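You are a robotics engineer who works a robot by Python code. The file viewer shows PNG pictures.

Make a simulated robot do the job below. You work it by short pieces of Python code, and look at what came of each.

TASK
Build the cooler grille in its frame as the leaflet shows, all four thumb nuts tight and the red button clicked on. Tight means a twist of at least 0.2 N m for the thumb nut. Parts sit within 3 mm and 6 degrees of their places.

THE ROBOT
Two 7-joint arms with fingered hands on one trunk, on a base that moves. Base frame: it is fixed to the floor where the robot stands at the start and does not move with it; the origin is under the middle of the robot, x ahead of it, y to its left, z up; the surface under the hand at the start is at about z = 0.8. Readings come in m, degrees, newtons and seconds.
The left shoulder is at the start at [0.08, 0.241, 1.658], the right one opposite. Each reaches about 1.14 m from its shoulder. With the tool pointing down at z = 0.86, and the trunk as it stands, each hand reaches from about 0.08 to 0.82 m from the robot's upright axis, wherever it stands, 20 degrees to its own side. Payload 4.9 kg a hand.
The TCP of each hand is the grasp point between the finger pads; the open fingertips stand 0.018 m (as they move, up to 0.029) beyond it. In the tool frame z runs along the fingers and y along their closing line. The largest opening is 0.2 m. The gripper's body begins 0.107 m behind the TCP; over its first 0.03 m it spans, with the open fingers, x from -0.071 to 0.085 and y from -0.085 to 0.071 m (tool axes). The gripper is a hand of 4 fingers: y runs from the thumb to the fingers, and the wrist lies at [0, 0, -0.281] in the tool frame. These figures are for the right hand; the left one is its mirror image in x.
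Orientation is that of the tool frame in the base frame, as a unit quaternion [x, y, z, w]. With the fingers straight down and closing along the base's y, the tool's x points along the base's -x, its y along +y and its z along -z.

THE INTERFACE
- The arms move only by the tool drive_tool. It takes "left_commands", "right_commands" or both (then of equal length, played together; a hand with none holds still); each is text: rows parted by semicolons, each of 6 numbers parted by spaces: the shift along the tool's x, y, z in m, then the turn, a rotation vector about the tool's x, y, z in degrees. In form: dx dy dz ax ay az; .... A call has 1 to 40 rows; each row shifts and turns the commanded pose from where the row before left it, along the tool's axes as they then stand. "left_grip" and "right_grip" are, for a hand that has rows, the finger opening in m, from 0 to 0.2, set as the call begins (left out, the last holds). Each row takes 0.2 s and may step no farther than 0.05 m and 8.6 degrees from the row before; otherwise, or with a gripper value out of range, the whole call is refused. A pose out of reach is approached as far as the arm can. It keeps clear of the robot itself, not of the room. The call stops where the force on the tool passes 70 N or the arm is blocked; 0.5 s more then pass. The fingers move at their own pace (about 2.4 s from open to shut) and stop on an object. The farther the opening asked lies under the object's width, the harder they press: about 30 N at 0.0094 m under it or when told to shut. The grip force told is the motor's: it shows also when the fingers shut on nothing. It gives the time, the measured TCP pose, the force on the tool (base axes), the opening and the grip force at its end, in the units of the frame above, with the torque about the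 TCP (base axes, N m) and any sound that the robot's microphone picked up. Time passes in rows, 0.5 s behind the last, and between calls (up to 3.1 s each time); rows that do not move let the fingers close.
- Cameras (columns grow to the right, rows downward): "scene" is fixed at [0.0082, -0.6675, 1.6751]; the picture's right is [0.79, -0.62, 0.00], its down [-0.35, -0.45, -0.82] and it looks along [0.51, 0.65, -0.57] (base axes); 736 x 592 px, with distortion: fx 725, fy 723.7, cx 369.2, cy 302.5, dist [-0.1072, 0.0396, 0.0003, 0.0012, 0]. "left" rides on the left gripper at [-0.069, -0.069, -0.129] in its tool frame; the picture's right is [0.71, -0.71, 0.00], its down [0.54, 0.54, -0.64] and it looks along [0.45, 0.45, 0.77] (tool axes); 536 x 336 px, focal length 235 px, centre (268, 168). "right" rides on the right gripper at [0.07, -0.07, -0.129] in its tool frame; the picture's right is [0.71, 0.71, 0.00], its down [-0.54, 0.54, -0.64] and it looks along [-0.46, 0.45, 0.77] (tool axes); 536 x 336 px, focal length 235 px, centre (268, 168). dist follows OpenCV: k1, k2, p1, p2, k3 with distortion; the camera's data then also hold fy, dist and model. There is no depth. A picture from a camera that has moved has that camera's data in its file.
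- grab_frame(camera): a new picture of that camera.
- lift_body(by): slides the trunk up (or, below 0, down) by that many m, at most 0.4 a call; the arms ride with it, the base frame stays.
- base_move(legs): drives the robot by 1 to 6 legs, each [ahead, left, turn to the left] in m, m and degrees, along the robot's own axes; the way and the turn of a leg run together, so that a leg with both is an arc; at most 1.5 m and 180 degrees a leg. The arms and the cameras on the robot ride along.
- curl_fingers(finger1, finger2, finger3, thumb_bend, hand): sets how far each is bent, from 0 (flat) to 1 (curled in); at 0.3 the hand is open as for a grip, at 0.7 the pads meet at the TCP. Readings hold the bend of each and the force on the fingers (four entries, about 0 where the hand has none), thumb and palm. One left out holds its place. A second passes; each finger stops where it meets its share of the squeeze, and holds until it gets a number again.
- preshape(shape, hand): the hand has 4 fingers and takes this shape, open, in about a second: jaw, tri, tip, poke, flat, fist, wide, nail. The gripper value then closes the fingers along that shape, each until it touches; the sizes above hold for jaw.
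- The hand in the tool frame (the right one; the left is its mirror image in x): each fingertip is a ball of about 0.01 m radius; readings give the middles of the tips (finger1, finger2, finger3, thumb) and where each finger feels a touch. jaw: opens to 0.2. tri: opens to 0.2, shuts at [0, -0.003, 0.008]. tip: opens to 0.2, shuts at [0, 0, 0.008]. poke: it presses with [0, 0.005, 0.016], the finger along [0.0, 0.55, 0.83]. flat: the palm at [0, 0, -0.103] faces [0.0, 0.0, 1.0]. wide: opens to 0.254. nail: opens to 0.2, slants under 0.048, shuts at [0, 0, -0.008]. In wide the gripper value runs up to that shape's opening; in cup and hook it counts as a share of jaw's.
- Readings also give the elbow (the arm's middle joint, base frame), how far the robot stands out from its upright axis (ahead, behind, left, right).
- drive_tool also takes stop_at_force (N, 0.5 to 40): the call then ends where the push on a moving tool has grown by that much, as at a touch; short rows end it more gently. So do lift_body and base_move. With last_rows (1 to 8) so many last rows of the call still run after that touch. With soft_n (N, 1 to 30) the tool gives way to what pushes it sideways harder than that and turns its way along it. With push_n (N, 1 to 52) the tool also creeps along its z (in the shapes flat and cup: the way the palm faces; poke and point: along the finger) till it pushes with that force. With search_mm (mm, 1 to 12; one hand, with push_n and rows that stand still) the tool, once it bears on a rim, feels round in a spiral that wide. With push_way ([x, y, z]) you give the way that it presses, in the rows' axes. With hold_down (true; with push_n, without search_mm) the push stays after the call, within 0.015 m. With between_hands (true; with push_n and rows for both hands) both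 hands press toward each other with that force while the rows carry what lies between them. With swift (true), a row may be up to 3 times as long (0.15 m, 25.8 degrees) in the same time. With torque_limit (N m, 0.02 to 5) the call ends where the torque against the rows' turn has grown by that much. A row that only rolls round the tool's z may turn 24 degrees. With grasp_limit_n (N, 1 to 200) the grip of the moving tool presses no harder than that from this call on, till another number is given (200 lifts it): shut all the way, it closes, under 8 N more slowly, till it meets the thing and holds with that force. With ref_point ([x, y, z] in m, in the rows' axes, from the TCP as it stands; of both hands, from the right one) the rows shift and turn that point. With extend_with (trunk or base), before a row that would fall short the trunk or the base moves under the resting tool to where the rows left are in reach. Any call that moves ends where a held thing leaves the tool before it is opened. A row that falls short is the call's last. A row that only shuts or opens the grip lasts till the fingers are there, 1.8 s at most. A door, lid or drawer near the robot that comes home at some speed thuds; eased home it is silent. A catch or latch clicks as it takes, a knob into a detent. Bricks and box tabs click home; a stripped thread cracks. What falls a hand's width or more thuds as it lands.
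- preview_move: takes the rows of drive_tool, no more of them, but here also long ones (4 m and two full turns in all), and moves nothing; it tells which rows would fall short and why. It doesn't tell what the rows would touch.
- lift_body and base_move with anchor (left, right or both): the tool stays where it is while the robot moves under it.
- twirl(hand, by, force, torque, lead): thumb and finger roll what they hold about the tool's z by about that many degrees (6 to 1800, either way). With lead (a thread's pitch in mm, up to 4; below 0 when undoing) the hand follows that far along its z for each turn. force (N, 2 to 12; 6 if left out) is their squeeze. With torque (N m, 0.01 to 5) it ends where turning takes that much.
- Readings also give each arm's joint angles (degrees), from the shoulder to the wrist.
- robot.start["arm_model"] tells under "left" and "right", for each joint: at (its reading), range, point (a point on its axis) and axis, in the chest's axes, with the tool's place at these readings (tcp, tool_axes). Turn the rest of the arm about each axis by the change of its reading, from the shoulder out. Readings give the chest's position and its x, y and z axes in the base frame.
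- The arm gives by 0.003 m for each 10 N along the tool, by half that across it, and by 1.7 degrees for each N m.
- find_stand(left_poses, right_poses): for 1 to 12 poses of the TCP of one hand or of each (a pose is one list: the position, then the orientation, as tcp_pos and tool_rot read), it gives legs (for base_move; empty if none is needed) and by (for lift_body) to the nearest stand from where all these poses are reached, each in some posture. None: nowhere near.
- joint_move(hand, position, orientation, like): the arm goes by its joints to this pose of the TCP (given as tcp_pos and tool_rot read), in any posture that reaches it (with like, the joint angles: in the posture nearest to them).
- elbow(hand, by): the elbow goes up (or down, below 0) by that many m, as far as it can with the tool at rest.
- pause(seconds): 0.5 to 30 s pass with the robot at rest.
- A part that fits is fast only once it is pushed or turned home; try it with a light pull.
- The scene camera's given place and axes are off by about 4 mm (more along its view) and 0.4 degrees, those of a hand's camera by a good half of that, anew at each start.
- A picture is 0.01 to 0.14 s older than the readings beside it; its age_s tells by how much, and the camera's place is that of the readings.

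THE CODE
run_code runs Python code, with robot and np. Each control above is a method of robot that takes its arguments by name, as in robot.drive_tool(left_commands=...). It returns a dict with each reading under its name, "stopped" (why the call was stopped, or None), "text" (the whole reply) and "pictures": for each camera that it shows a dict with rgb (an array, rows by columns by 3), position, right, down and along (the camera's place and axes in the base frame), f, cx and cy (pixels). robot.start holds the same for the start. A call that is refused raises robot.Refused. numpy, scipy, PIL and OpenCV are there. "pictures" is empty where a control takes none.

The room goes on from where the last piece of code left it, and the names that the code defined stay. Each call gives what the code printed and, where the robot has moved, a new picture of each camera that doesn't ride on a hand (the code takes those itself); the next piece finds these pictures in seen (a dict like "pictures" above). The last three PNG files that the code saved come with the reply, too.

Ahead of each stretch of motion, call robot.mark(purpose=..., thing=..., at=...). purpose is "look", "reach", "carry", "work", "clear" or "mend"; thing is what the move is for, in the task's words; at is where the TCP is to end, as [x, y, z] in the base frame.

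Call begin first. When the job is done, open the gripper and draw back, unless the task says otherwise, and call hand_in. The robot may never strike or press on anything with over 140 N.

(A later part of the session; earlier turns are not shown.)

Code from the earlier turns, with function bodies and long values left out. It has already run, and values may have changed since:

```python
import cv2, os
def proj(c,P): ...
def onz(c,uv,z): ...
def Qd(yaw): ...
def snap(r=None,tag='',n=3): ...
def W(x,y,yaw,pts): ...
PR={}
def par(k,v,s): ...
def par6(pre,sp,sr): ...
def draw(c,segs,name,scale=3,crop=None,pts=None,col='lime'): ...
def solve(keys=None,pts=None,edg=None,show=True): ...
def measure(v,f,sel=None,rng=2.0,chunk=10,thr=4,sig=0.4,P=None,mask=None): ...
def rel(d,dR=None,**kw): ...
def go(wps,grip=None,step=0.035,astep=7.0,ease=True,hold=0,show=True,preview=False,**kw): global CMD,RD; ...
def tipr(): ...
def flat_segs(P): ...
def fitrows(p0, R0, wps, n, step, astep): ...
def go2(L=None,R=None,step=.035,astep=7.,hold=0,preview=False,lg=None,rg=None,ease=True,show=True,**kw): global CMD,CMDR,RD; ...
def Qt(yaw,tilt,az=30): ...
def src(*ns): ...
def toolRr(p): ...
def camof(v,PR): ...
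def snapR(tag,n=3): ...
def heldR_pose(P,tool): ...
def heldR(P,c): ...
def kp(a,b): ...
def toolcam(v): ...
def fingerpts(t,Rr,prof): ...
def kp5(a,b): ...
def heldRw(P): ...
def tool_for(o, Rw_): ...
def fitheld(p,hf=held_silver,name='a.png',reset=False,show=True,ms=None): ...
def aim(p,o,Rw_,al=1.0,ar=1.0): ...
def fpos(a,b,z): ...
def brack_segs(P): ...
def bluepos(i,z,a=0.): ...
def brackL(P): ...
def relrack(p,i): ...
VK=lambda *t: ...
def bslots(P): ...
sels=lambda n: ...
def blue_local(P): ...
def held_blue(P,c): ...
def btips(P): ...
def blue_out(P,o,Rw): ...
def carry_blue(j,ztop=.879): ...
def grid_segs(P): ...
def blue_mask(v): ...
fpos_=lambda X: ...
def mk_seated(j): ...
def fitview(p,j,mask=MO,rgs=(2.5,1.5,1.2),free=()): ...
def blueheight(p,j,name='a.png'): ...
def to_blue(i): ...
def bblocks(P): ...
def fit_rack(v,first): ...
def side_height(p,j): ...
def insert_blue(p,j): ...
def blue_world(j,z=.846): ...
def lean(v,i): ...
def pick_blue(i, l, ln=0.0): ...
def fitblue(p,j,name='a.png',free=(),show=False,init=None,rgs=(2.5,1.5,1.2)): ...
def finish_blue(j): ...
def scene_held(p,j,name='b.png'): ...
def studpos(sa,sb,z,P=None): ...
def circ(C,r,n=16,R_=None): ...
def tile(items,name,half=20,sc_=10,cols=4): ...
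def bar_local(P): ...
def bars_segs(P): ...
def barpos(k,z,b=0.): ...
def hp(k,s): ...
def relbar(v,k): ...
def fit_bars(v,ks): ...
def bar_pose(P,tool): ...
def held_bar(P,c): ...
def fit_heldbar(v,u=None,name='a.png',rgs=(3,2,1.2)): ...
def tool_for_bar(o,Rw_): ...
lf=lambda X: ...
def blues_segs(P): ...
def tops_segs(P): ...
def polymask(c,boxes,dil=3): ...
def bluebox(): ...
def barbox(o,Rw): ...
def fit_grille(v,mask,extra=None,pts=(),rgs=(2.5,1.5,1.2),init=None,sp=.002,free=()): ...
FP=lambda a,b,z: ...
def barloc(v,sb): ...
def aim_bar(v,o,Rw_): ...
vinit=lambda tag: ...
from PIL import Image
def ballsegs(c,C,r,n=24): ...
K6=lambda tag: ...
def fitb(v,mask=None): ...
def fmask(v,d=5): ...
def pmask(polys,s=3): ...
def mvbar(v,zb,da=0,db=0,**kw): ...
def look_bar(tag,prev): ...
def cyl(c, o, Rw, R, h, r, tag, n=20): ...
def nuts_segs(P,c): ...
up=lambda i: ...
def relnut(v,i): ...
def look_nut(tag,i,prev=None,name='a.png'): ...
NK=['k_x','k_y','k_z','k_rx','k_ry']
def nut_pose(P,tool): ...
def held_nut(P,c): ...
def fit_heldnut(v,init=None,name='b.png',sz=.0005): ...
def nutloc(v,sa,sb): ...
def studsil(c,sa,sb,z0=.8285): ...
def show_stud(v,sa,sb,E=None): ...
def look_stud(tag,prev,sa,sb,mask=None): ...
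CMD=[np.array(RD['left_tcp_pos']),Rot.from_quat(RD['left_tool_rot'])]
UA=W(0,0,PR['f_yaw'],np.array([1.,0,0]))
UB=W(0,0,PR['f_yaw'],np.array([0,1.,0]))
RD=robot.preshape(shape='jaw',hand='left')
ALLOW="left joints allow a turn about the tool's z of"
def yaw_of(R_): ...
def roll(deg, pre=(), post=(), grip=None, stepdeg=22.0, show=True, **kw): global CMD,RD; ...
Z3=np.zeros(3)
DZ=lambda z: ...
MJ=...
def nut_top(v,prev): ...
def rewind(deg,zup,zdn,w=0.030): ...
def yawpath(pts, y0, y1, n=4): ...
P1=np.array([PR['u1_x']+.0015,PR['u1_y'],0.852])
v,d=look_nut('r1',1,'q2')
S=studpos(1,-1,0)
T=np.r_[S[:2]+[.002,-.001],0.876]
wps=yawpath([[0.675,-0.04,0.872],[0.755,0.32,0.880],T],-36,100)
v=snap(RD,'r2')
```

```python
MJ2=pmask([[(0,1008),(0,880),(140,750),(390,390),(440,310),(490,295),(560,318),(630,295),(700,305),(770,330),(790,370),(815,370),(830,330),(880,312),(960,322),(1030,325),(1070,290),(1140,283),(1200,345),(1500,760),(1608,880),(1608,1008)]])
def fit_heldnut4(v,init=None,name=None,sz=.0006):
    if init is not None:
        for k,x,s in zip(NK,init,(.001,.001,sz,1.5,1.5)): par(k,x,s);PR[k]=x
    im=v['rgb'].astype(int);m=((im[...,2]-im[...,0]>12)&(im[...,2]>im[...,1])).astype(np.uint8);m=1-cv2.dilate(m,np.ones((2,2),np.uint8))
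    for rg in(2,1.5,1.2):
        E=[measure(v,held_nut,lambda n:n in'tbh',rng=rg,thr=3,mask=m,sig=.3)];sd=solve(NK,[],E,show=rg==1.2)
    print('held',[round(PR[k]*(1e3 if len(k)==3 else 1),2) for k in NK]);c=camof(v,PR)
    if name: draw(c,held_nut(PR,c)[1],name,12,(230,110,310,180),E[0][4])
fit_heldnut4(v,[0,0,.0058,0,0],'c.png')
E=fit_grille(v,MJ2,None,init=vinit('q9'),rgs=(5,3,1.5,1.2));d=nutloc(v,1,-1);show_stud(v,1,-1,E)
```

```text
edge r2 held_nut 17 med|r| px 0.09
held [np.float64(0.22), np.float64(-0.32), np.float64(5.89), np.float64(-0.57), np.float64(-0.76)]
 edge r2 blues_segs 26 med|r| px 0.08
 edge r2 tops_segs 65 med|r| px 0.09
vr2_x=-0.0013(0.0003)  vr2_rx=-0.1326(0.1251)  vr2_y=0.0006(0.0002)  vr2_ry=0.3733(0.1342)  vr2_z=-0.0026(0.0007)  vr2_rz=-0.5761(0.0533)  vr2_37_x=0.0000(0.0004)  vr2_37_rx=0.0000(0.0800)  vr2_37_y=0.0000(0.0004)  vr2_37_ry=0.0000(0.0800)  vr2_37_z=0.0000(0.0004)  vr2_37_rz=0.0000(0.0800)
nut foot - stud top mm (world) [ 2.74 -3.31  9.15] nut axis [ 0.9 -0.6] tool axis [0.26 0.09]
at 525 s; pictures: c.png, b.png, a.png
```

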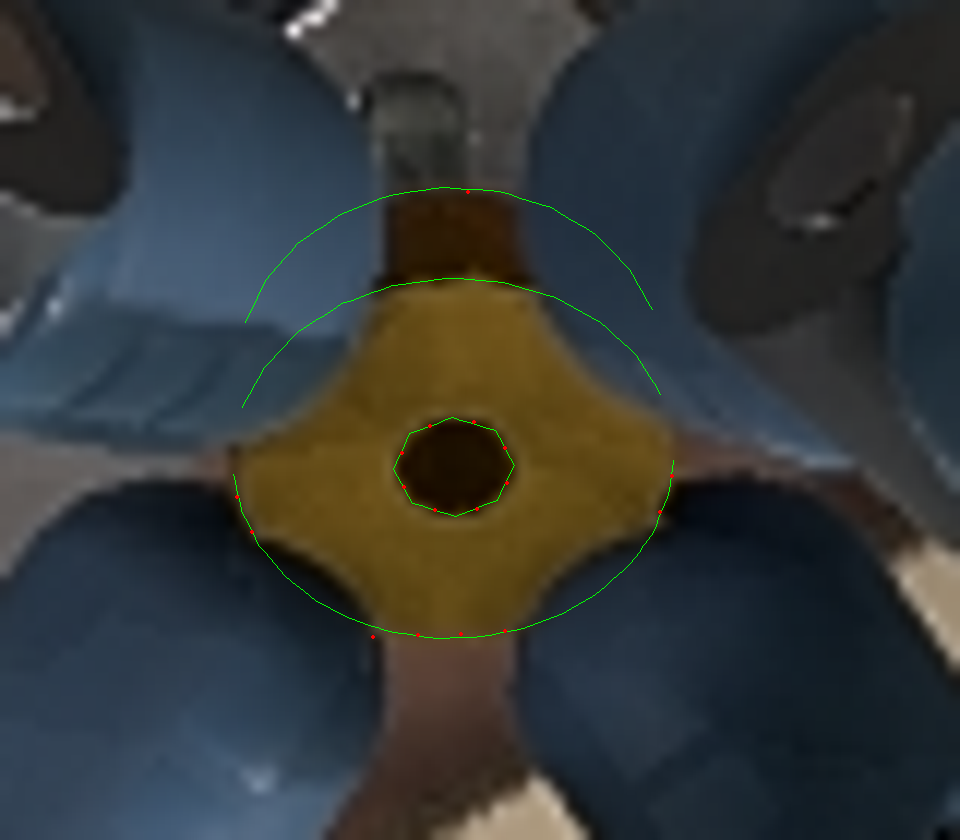

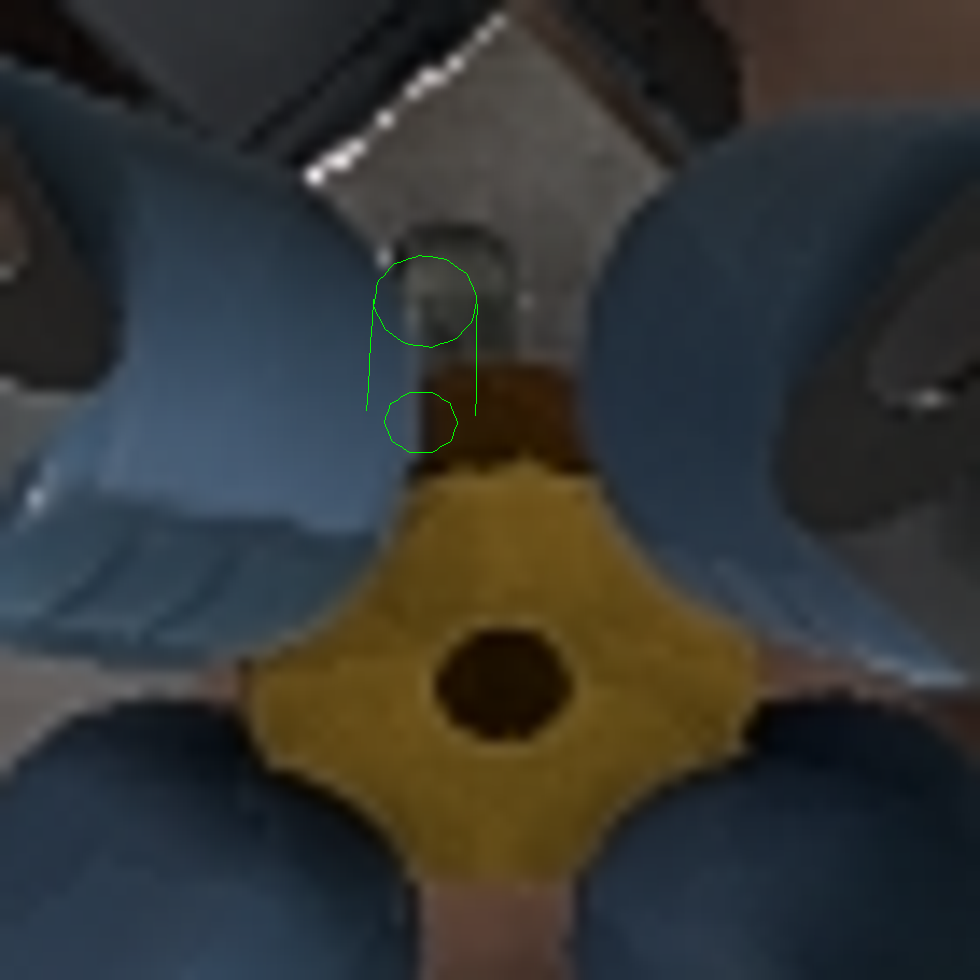

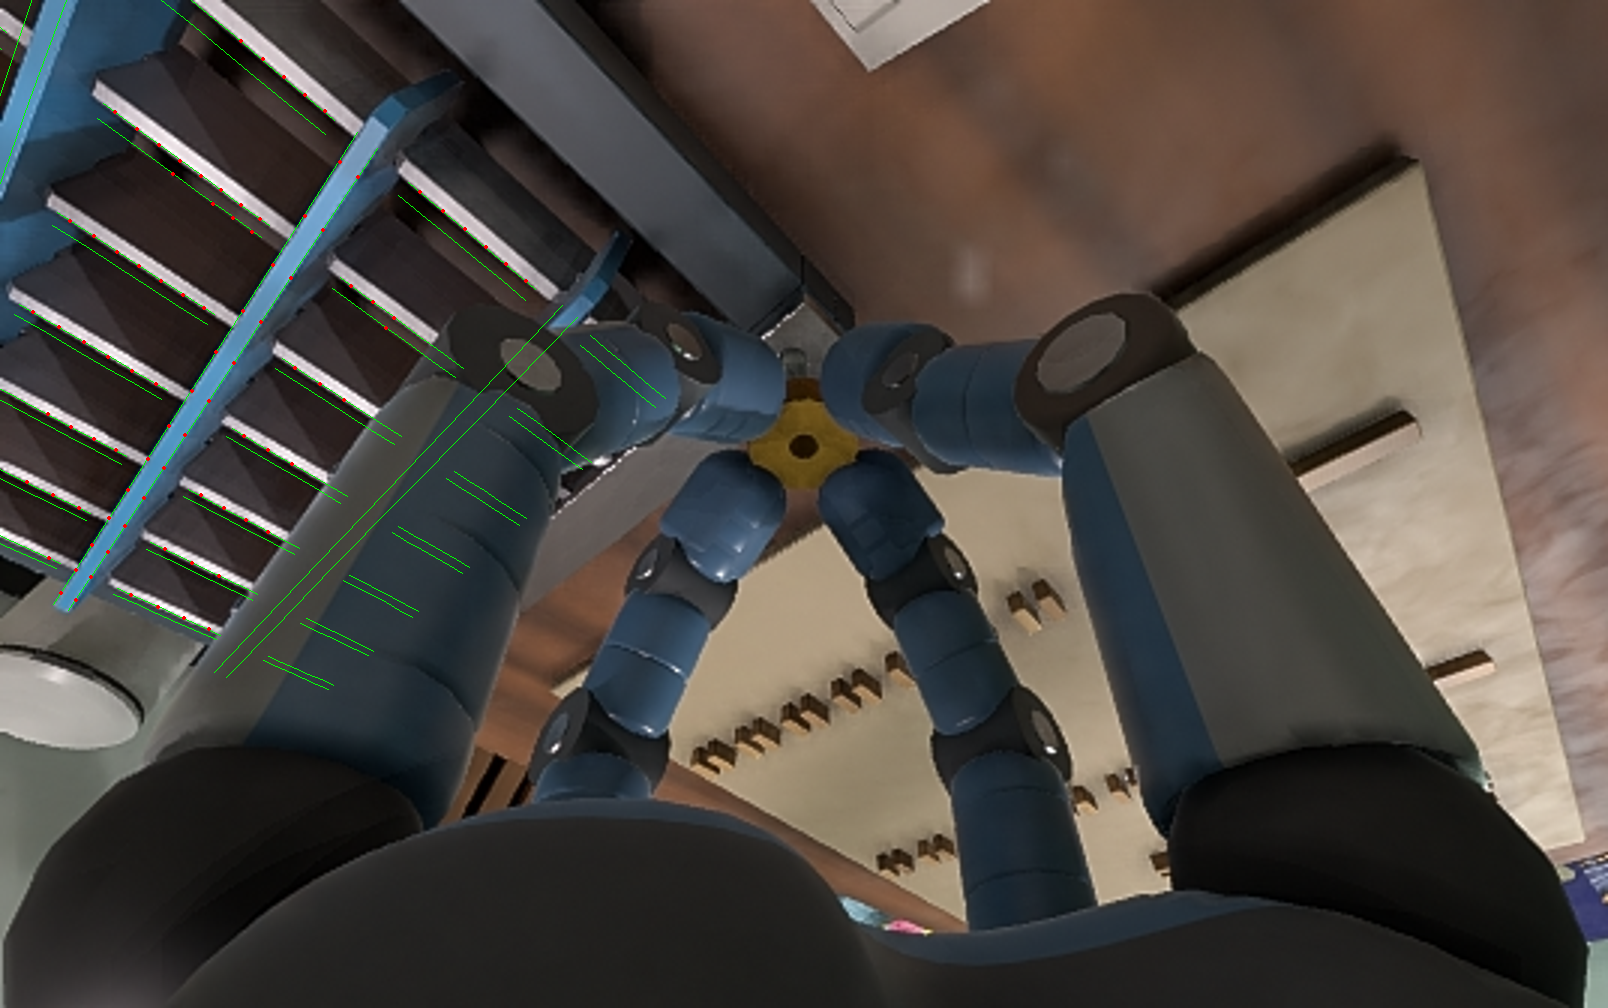

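```python
import io,contextlib
def fit_multi(v,mask,init,spread=.003):
    best=None
    for da in(-spread,0,spread):
        for db in(-spread,0,spread):
            ini=list(init);o=UA*da+UB*db;ini[0]+=o[0];ini[1]+=o[1]
            par6('v'+v['tag']+'_',.002,.25)
            for k,x in zip(K6(v['tag']),ini): PR[k]=x
            try:
                with contextlib.redirect_stdout(io.StringIO()): E=fit_grille(v,mask,None,init=ini,rgs=(3,1.5,1.2))
            except Exception as e: continue
            n=sum(len(e[2]) for e in E)
            if best is None or n>best[0]: best=(n,[PR[k] for k in K6(v['tag'])])
    for k,x in zip(K6(v['tag']),best[1]): PR[k]=x
    return fit_grille(v,mask,None,init=best[1],rgs=(1.5,1.2))
VK=lambda *tags:[k for t in tags for k in K6(t)]
E=fit_multi(v,MJ2,[-.003,.001,-.002,0,0,-.4]);d=nutloc(v,1,-1);show_stud(v,1,-1,E)
```

```text
edge r2 blues_segs 27 med|r| px 0.08
 edge r2 tops_segs 122 med|r| px 0.1
vr2_x=-0.0054(0.0002)  vr2_rx=-0.2449(0.1005)  vr2_y=0.0004(0.0001)  vr2_ry=0.5130(0.1063)  vr2_z=-0.0030(0.0005)  vr2_rz=-0.5345(0.0489)  vr2_37_x=0.0000  vr2_37_rx=0.0000  vr2_37_y=0.0000  vr2_37_ry=0.0000  vr2_37_z=0.0000  vr2_37_rz=0.0000
nut foot - stud top mm (world) [-1.47 -3.61  8.81] nut axis [ 1.1 -0.5] tool axis [0.4 0.2]
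at 525 s; pictures: b.png, a.png
```

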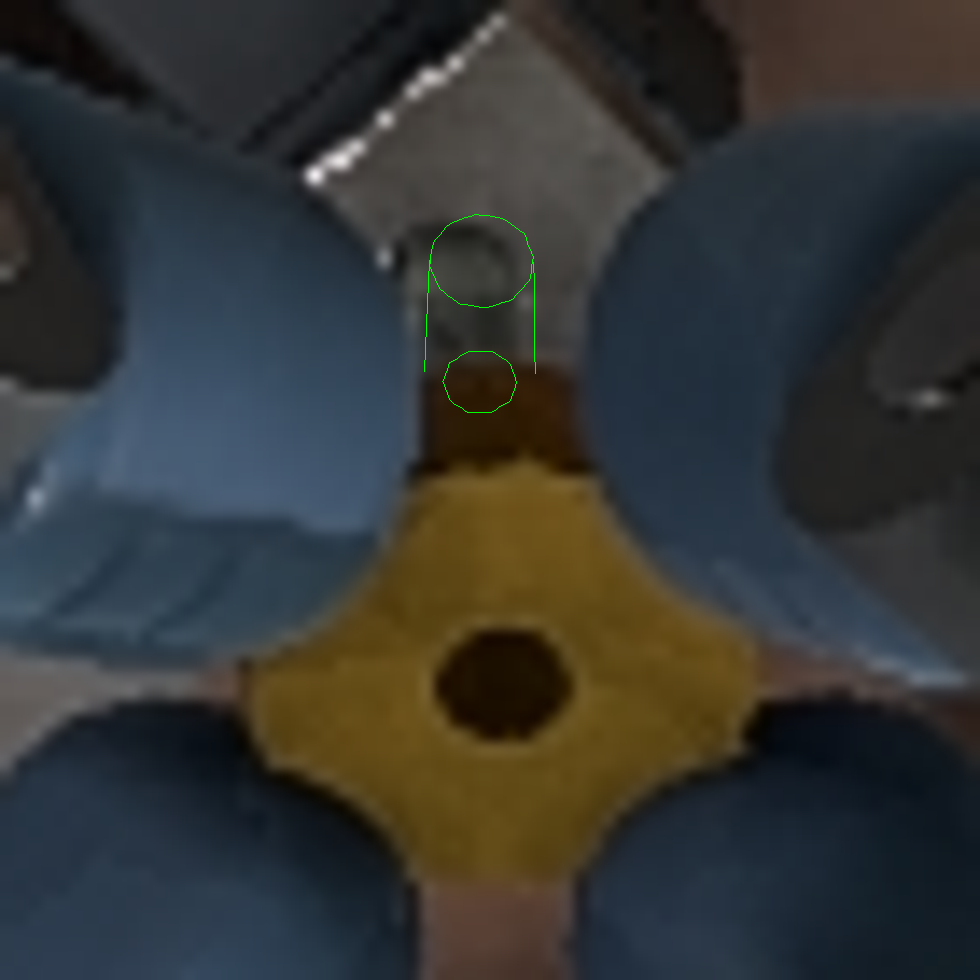

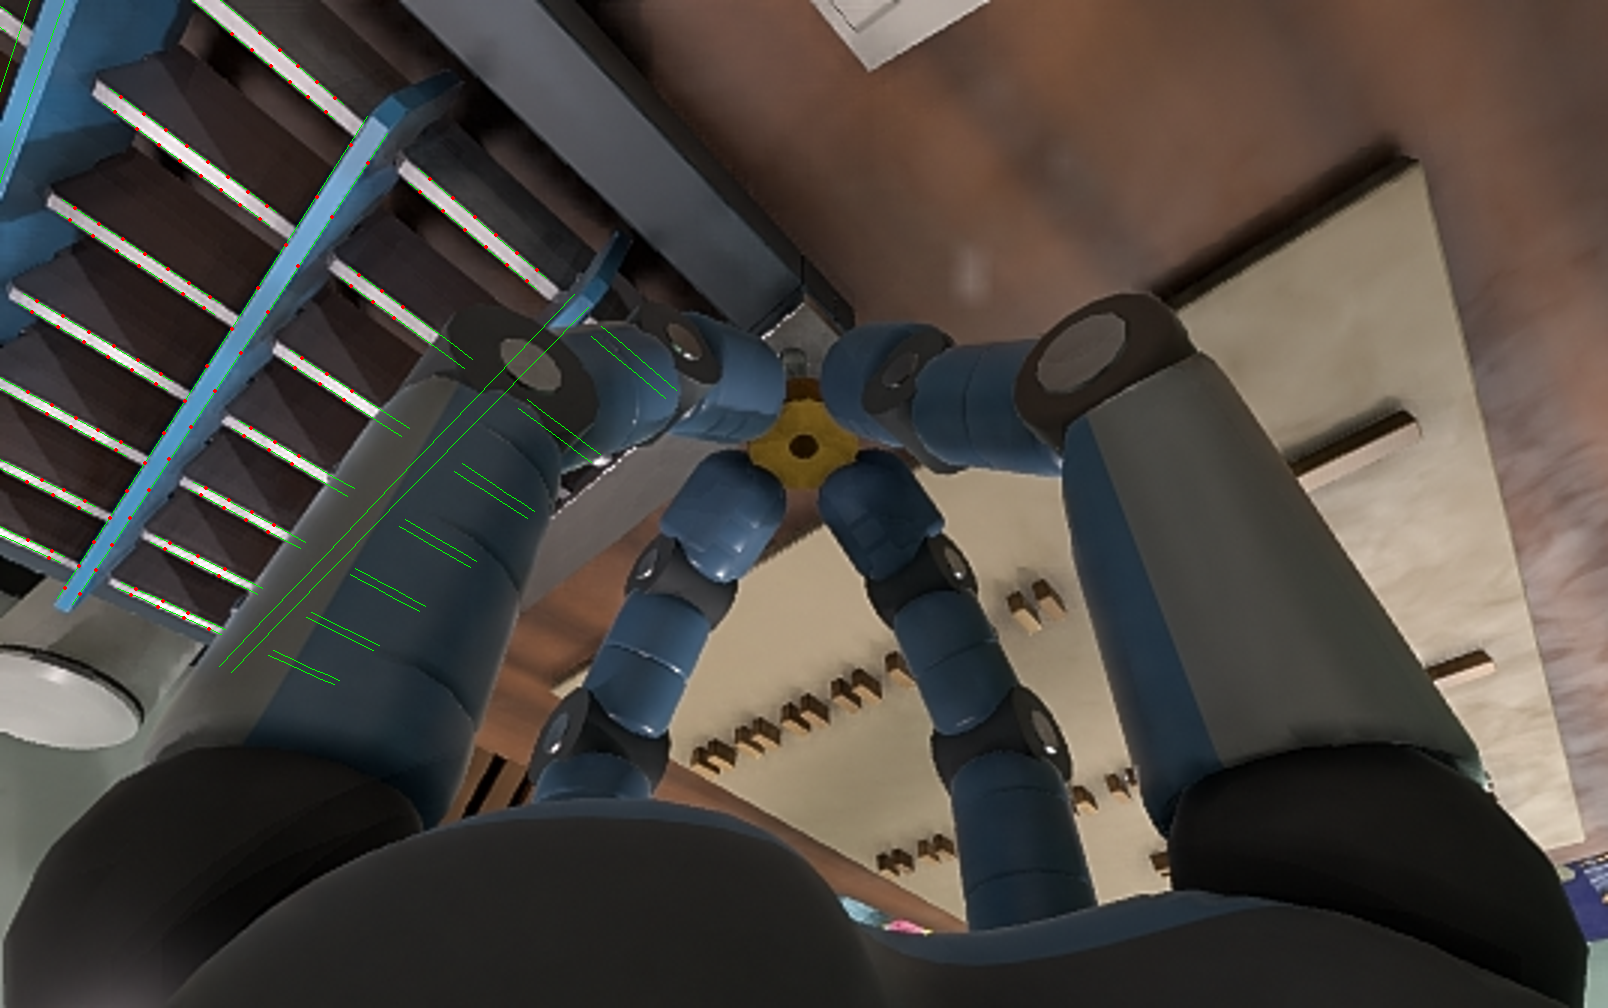

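```python
c=camof(v,PR);S0=studpos(1,-1,.8285);u=proj(c,S0)+np.array([-21,18])/14;So=onz(c,u,.8285)-S0;print(So*1e3,W(0,0,-PR['f_yaw'],So)*1e3)
SOFF={(-1,-1):np.array([.0015,0,0]),(1,-1):So}
studpos0=studpos
def studpos(sa,sb,z,P=None): return studpos0(sa,sb,z,P)+SOFF.get((sa,sb),0)
d=nutloc(v,1,-1)
ta=camof(v,PR)['tool'][1].apply([0,0,-1]);dR=np.degrees(np.cross(ta,[0,0,1]))*.6
rel([-d[0],-d[1],-d[2]+.002],dR=dR,step=.005,ease=False)
def look_stud4(tag,prev,sa,sb):
    v=snap(RD,tag);par6('v'+tag+'_',.002,.25)
    fit_heldnut4(v,[PR[k] for k in NK])
    E=fit_multi(v,MJ2,vinit(prev),.002);d=nutloc(v,sa,sb);show_stud(v,sa,sb)
    return v,d
v,d=look_stud4('r3','r2',1,-1)
```

```text
[-1.65673132 -0.22628225  0.        ] [-1.67125144 -0.05367464  0.        ]
nut foot - stud top mm (world) [ 0.19 -3.38  8.81] nut axis [ 1.1 -0.5] tool axis [0.4 0.2]
t 525.8  pos [0.7707, 0.3682, 0.867] F [-0.1, 0.2, -0.2] T [-0.02, 0.02, 0.02] w 0.0272 gf 7.9 ff [5.7, 2.9, 4.6, 2.6, 0.0]
   q [-7.6, 22.8, 51.0, 89.7, -18.1, -103.6, 157.0] tips [[-18.3, -0.5, 6.2], [0.0, 19.6, 6.1], [20.1, 0.2, 6.5], [0.3, -19.9, 5.3]]
   >> left_touch: [[-0.0116, -0.0001, 0.0059], [-0.0003, 0.0117, 0.006], [0.0123, -0.0004, 0.0069], [-0.0007, -0.0116, 0.0067]]
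   err mm [ 1.9 -1.9 -2.2] deg [-0.03  0.17 -0.34]
 edge r3 held_nut 17 med|r| px 0.06
held [np.float64(0.32), np.float64(-0.25), np.float64(6.01), np.float64(0.02), np.float64(-0.98)]
 edge r3 blues_segs 27 med|r| px 0.08
 edge r3 tops_segs 118 med|r| px 0.09
vr3_41_x=-0.0001  vr3_41_rx=-0.0562  vr3_41_y=0.0004  vr3_41_ry=-0.0503  vr3_41_z=0.0000  vr3_41_rz=0.0628  vr3_x=-0.0057(0.0002)  vr3_rx=-0.0061(0.1015)  vr3_y=0.0003(0.0001)  vr3_ry=0.3920(0.1056)  vr3_z=-0.0029(0.0005)  vr3_rz=-0.3856(0.0482)
nut foot - stud top mm (world) [ 0.9  -0.11  2.6 ] nut axis [ 0.5 -1.1] tool axis [ 0.33 -0.09]
at 526 s; pictures: scene, b.png
```

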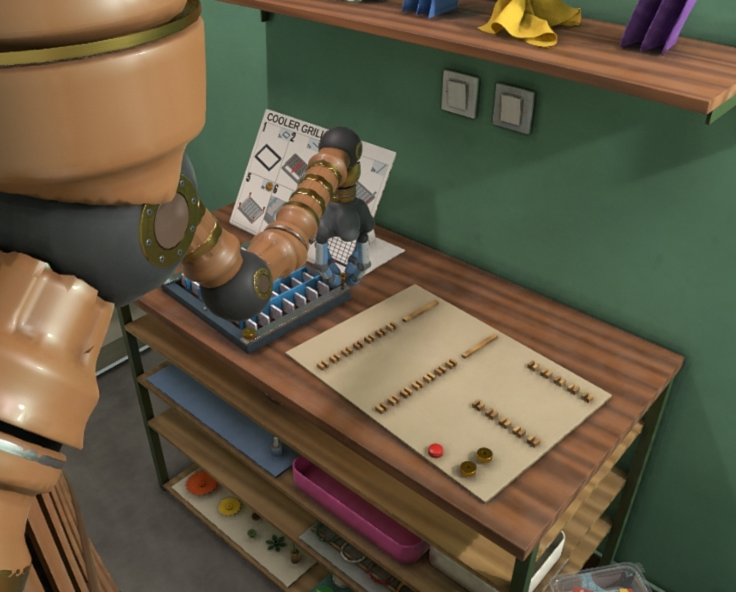

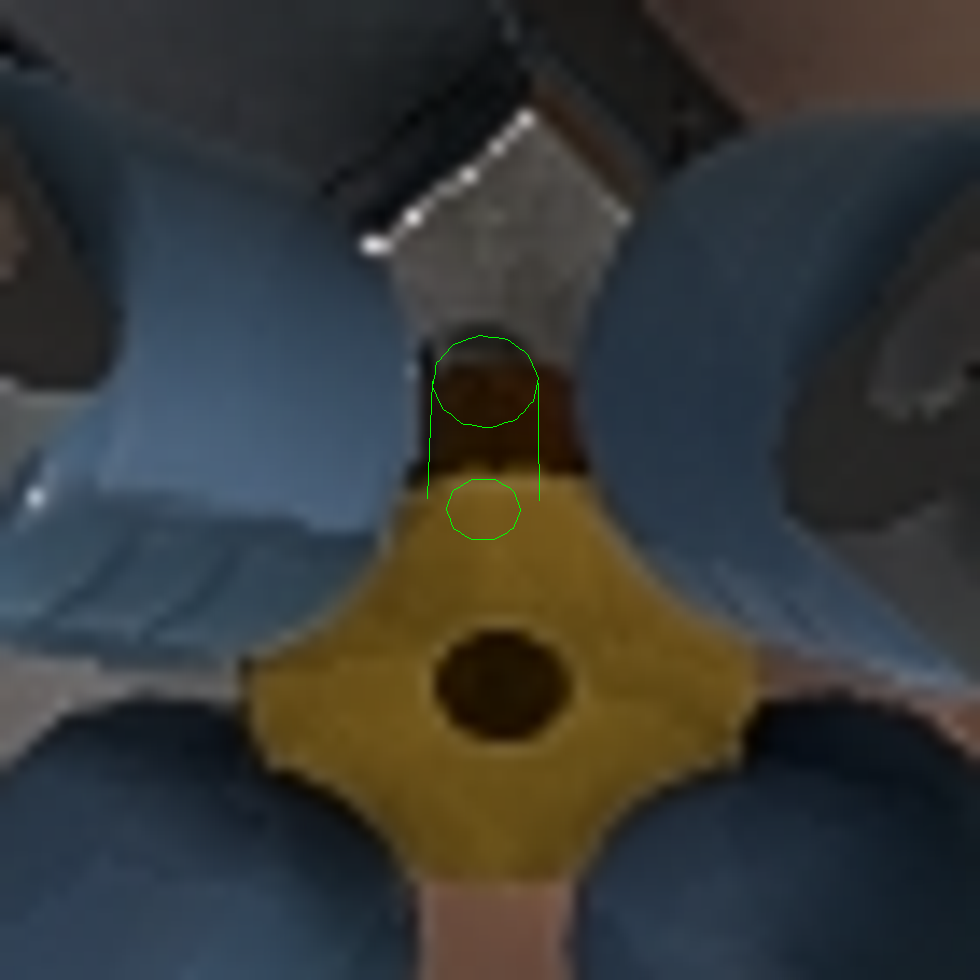

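```python
p=CMD[0]+[-d[0]*.9,-d[1]*.9,-.001]
go([(p,CMD[1]),(p+[0,0,-.0135],CMD[1])],step=.0018,ease=False,stop_at_force=2.5)
v,d=look_stud4('r4','r3',1,-1);print(camof(v,PR)['tool'][0],CMD[0])
```

```text
t 528.1  pos [0.7694, 0.3678, 0.854] F [0.0, -0.6, -1.1] T [-0.01, 0.02, -0.02] w 0.0279 gf 7.1 ff [5.8, 2.9, 5.4, 2.7, 0.1]
   q [-7.6, 22.4, 51.3, 88.3, -17.7, -102.0, 157.3] tips [[-18.9, 0.8, 5.6], [0.0, 19.6, 6.1], [20.1, 0.2, 6.5], [0.3, -19.9, 5.3]]
   >> left_touch: [[-0.0117, -0.0002, 0.006], [-0.0003, 0.0121, 0.0062], [0.0115, 0.0002, 0.0074], [0.0008, -0.0117, 0.0054]]
   err mm [ 1.4 -2.4 -0.7] deg [-0.03  0.17 -0.34]
 edge r4 held_nut 16 med|r| px 0.14
held [np.float64(0.48), np.float64(0.13), np.float64(5.94), np.float64(0.21), np.float64(-0.53)]
 edge r4 blues_segs 28 med|r| px 0.09
 edge r4 tops_segs 111 med|r| px 0.1
vr4_46_x=0.0000  vr4_46_rx=-0.0291  vr4_46_y=-0.0000  vr4_46_ry=0.0075  vr4_46_z=-0.0005  vr4_46_rz=-0.0123  vr4_x=-0.0054(0.0003)  vr4_rx=-0.0397(0.1004)  vr4_y=0.0013(0.0001)  vr4_ry=0.3991(0.1021)  vr4_z=-0.0029(0.0005)  vr4_rz=-0.3480(0.0457)
nut foot - stud top mm (world) [ -0.22  -0.11 -10.78] nut axis [ 0.2 -0.7] tool axis [ 0.32 -0.13]
[0.76528527 0.36765507 0.8509723 ] [0.76803641 0.37015378 0.85469225]
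at 528 s; pictures: scene, b.png
```

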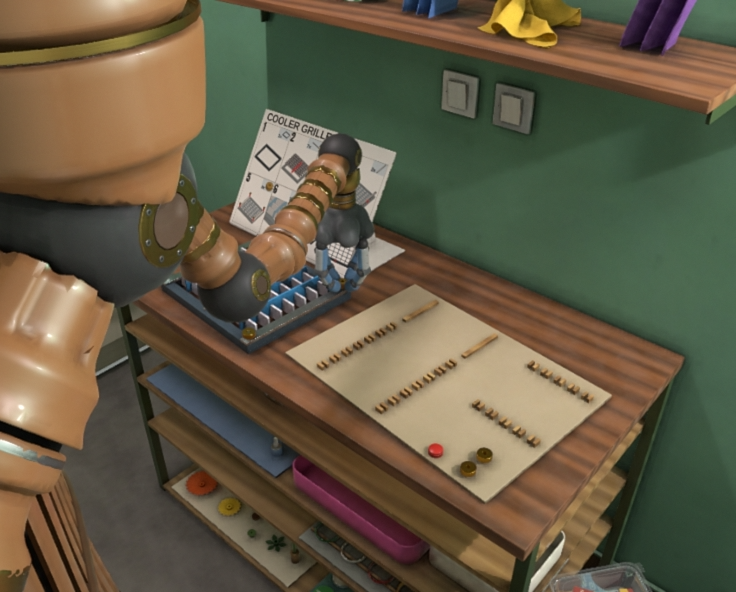

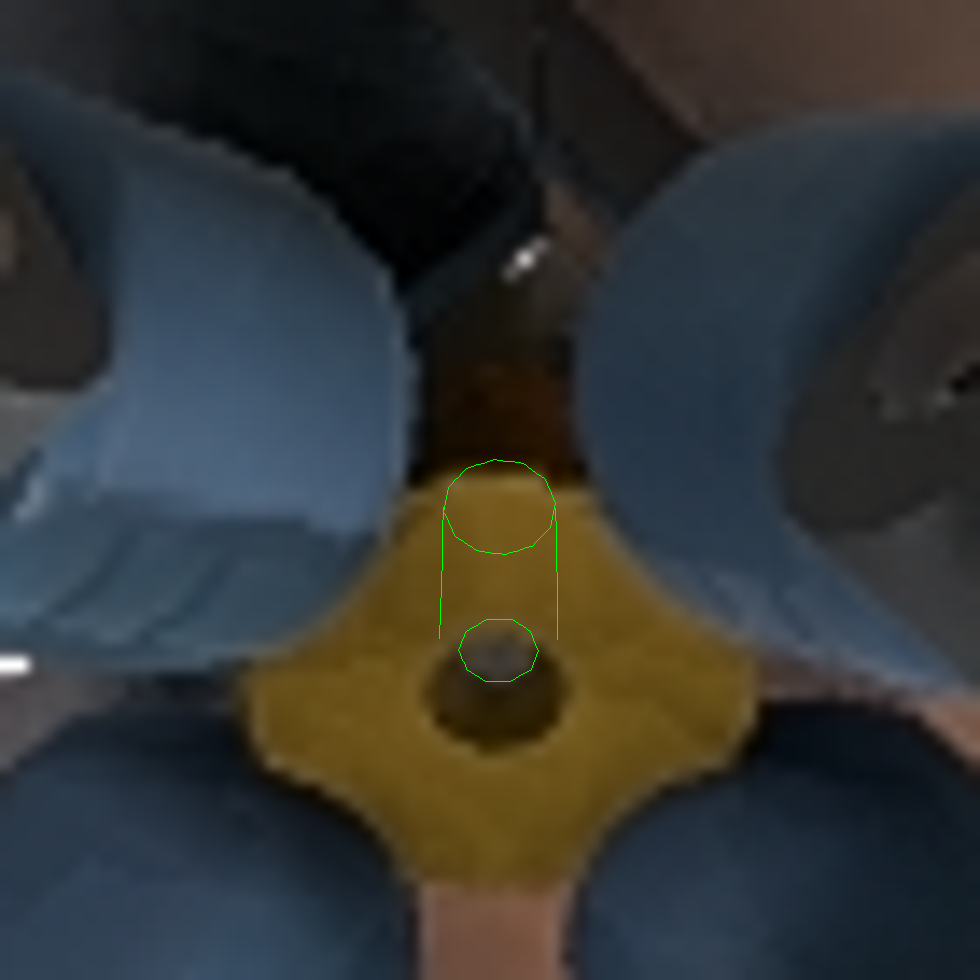

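```python
robot.mark(purpose='work',thing='second thumb nut',at=[0.769,0.368,0.858])
def nut_top(v,prev=None,init=None):
    fit=io.StringIO()
    with contextlib.redirect_stdout(fit): fit_multi(v,MJ,vinit(prev) if prev else init,.002)
    c=camof(v,PR);t,Rr=c['tool'];import re
    tl=[l for l in v['rd']['text'].split('\n') if l.startswith('left_touch')];z=None
    if tl:
        C=np.array([eval(x) for x in re.findall(r'\[[-0-9., e]+\]',tl[0])]);z=(t+Rr.apply(C))[:,2].round(4)
    print('true tcp',t.round(4),'CMD',CMD[0].round(4),'contacts z',z,None if z is None else z.mean().round(4))
def zoom(v,name='a.png'): Image.fromarray(v['rgb']).crop((215,95,325,180)).resize((990,765),Image.BICUBIC).save(name)
roll(-26,pre=[Z3,DZ(.0035)],grip=0.029,stepdeg=13,grasp_limit_n=200)
rel([0,0,0],grip=0.014,hold=2,grasp_limit_n=7.5)
roll(368,pre=[DZ(.001)],torque_limit=0.12,stepdeg=23)
v=snap(RD,'r5');nut_top(v,'r4');zoom(v)
```

```text
t 529.5  pos [0.7695, 0.3674, 0.8571] F [1.1, 1.1, 1.7] T [0.05, -0.05, 0.0] w 0.0286 gf 0.0 ff [1.6, 0.5, 1.0, 0.8, 0.0]
   q [-18.8, 32.2, 73.4, 88.8, -30.6, -97.5, 172.4] tips [[-20.8, 0.2, 6.9], [-0.1, 20.3, 6.1], [21.3, 0.3, 7.0], [-0.5, -21.3, 6.2]]
   >> left_touch: [[-0.0131, -0.0006, 0.0101], [-0.0009, 0.0134, 0.0099], [0.0132, 0.0, 0.0096], [0.0006, -0.0127, 0.0094]]
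   yaw 125.8 allow [360.0, -30.0]
t 530.4  pos [0.7695, 0.3673, 0.8568] F [-0.1, 0.6, 0.8] T [0.0, 0.01, -0.01] w 0.0282 gf 7.1 ff [4.9, 3.3, 4.4, 3.0, 0.0]
   q [-18.8, 32.1, 73.2, 88.7, -30.8, -97.5, 172.4] tips [[-20.6, -0.1, 7.1], [0.0, 20.2, 5.6], [20.0, 0.5, 5.5], [-0.2, -20.6, 6.5]]
   >> left_touch: [[-0.0136, -0.0011, 0.0095], [0.0006, 0.0132, 0.0085], [0.0122, -0.0009, 0.0087], [0.0003, -0.0134, 0.0091]]
   err mm [ 1.5 -2.9 -1.4] deg [ 0.04  0.29 -0.26]
t 534.6  pos [0.7703, 0.3673, 0.8611] F [-3.5, -1.0, 7.7] T [-0.01, 0.08, 0.03] w 0.0227 gf 7.5 ff [6.5, 4.1, 5.0, 0.1, 0.0]
   q [23.7, 16.4, 8.4, 89.0, -2.4, -105.0, -172.1] tips [[-14.3, 1.0, 6.4], [-0.8, 16.1, 5.0], [15.5, -1.1, 4.9], [-0.5, -13.7, 3.8]]
   >> left_touch: [[-0.012, -0.0004, 0.0149], [-0.0013, 0.013, 0.0146], [0.0119, 0.001, 0.0155], -]
   yaw 117.5 allow [0.0, -360.0]
true tcp [0.765  0.3674 0.8577] CMD [0.768  0.3702 0.8592] contacts z [0.8429 0.8432 0.8422] 0.8428
at 535 s; pictures: scene, a.png
```

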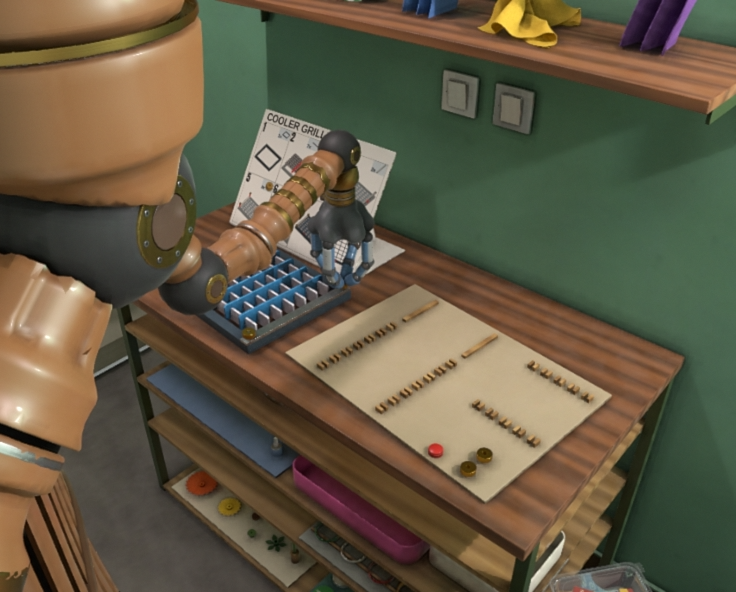

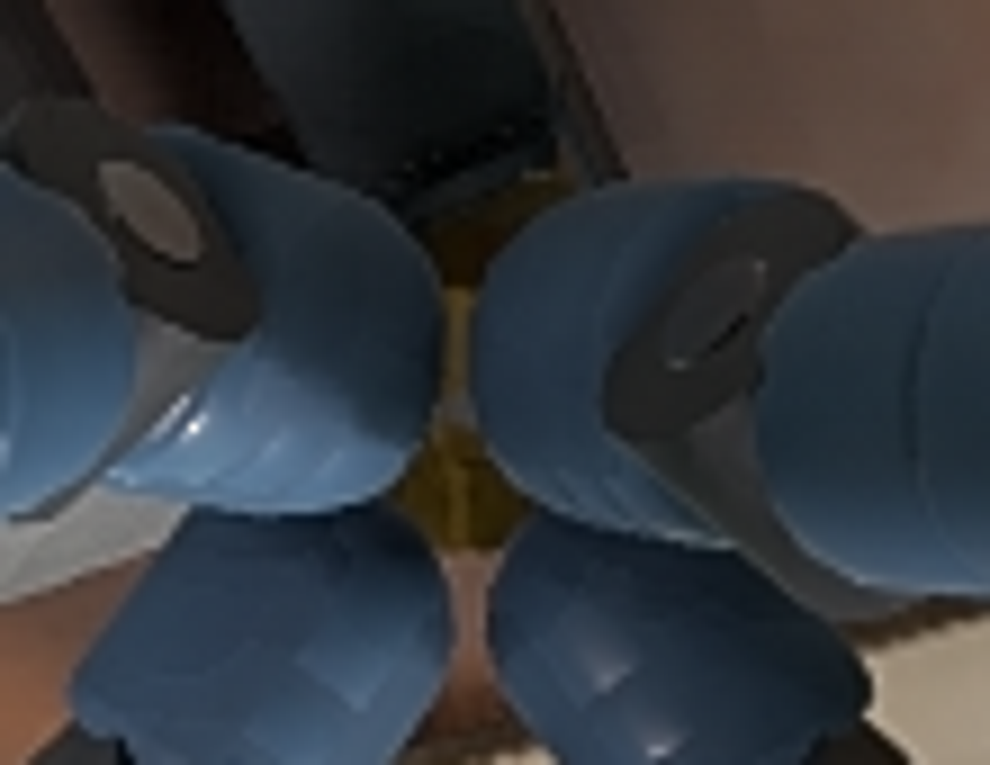

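```python
rewind(352,0.8655,0.8575,w=0.032)
v=snap(RD,'r6');nut_top(v,'r4');zoom(v)
fit_heldnut4(v,[0,0,.010,0,0],'b.png',sz=.002);d=nutloc(v,1,-1)
```

```text
t 541.3  pos [0.7696, 0.3658, 0.8573] F [0.1, 0.5, 1.0] T [-0.04, 0.02, -0.02] w 0.0309 gf 0.0 ff [0.0, 0.1, 0.0, 0.0, 0.0]
   q [-19.9, 34.4, 76.9, 88.8, -33.2, -96.2, 154.2] tips [[-25.6, 0.0, 8.1], [-0.4, 25.5, 7.9], [25.3, -0.2, 7.6], [0.6, -26.2, 8.1]]
   yaw 109.8 allow [350.0, -40.0]
true tcp [0.7659 0.3672 0.8545] CMD [0.768  0.3702 0.8575] contacts z None None
 edge r6 held_nut 28 med|r| px 0.11
held [np.float64(-0.15), np.float64(0.81), np.float64(10.84), np.float64(0.56), np.float64(0.15)]
nut foot - stud top mm (world) [ -0.16  -0.45 -12.18] nut axis [-0.6  0.1] tool axis [0.02 0.19]
at 541 s; pictures: scene, a.png, b.png
```

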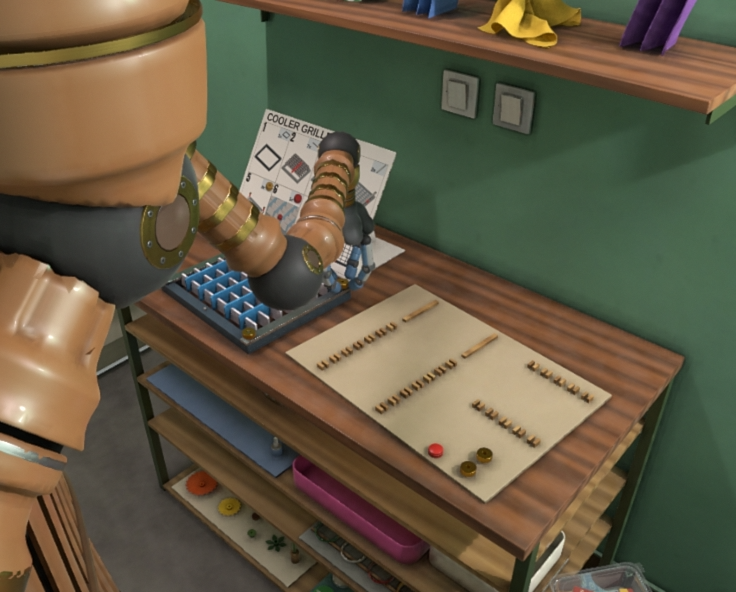

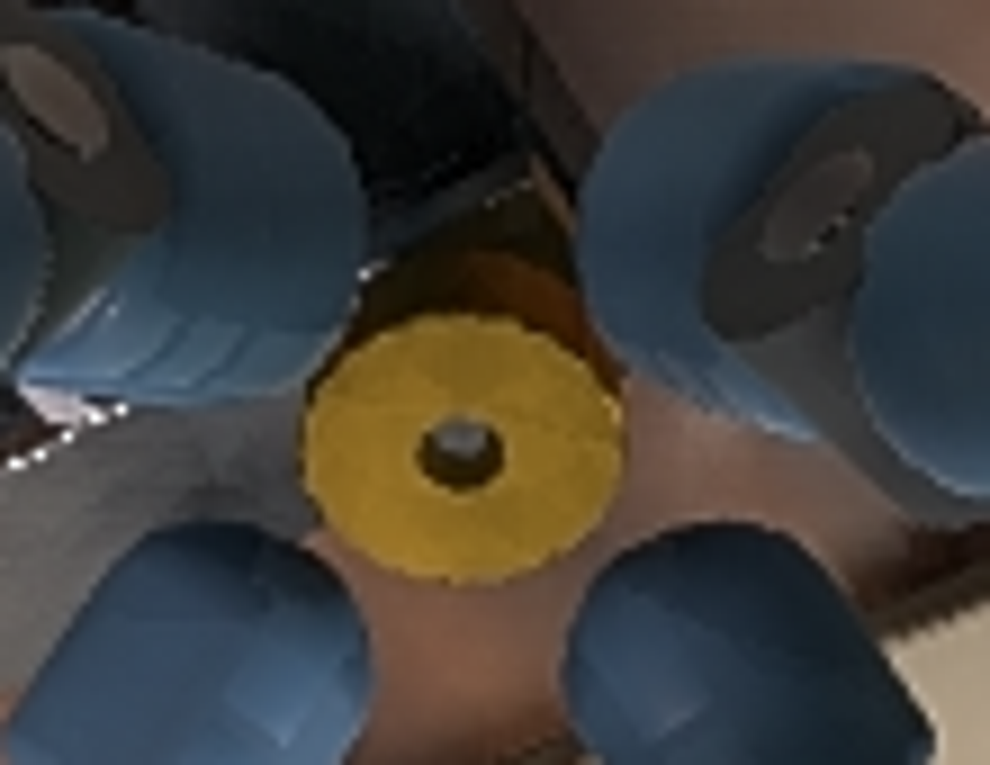

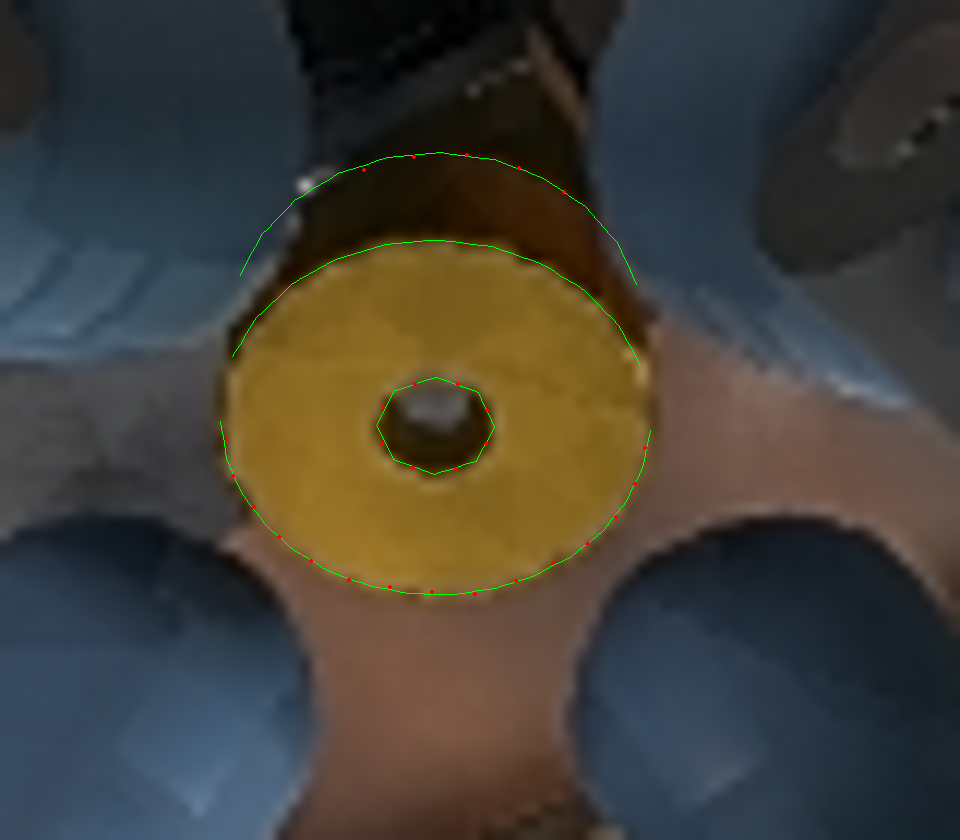

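```python
rel([0,0,-.0007],grip=0.014,hold=3,grasp_limit_n=7.5)
roll(345,pre=[DZ(.001)],torque_limit=0.12,stepdeg=23)
if not RD['stopped']:
    rewind(270,0.8645,0.8568,w=0.032)
v=snap(RD,'r7');nut_top(v,'r6');zoom(v)
fit_heldnut4(v,[0,0,.010,0,0],'b.png',sz=.002);d=nutloc(v,1,-1)
```

```text
t 542.9  pos [0.7698, 0.3661, 0.8569] F [0.5, 1.3, 0.6] T [0.03, -0.04, 0.01] w 0.0212 gf 6.9 ff [6.3, 5.6, 5.1, 7.1, 0.1]
   q [-19.9, 34.4, 76.8, 88.7, -33.2, -96.1, 154.3] tips [[-19.9, -0.9, 7.6], [0.1, 21.1, 7.6], [20.7, 0.0, 8.0], [0.5, -19.5, 8.4]]
   >> left_touch: [[-0.0133, 0.0004, 0.0087], [-0.0003, 0.0131, 0.0095], [0.0131, 0.0012, 0.0092], [-0.0003, -0.013, 0.0096]]
   err mm [ 1.8 -4.1  0.1] deg [-0.22 -0.11 -0.21]
t 546.7  pos [0.7697, 0.3663, 0.8572] F [3.0, 0.3, 0.6] T [-0.02, -0.01, 0.04] w 0.0209 gf 7.7 ff [5.0, 5.4, 5.8, 6.2, 0.0]
   q [22.8, 16.6, 9.6, 88.3, -2.9, -104.7, -165.3] tips [[-19.6, -1.6, 8.0], [0.6, 19.9, 7.2], [19.8, 0.1, 8.1], [-0.3, -19.4, 8.4]]
   >> left_touch: [[-0.0129, 0.0007, 0.0111], [0.0014, 0.0133, 0.0114], [0.013, 0.0002, 0.0101], [-0.0011, -0.0123, 0.0121]]
   yaw 124.5 allow [10.0, -360.0]
t 550.7  pos [0.7701, 0.3686, 0.8548] F [0.9, 0.1, 0.0] T [-0.01, 0.01, 0.01] w 0.0326 gf 0.0 ff [0.0, 0.0, 0.0, 0.1, 0.0]
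   q [-12.2, 25.1, 59.1, 88.5, -21.5, -100.9, 89.0] tips [[-25.9, 0.0, 7.8], [0.4, 26.0, 7.8], [25.4, -0.7, 7.7], [-0.1, -25.0, 8.3]]
   yaw 34.7 allow [280.0, -120.0]
true tcp [0.7644 0.367  0.853 ] CMD [0.768  0.3702 0.8568] contacts z None None
 edge r7 held_nut 30 med|r| px 0.11
held [np.float64(0.39), np.float64(-0.79), np.float64(9.22), np.float64(-0.54), np.float64(-0.11)]
nut foot - stud top mm (world) [ -0.99  -1.19 -12.07] nut axis [ 0.4 -0.4] tool axis [0.18 0.12]
at 551 s; pictures: scene, a.png, b.png
```

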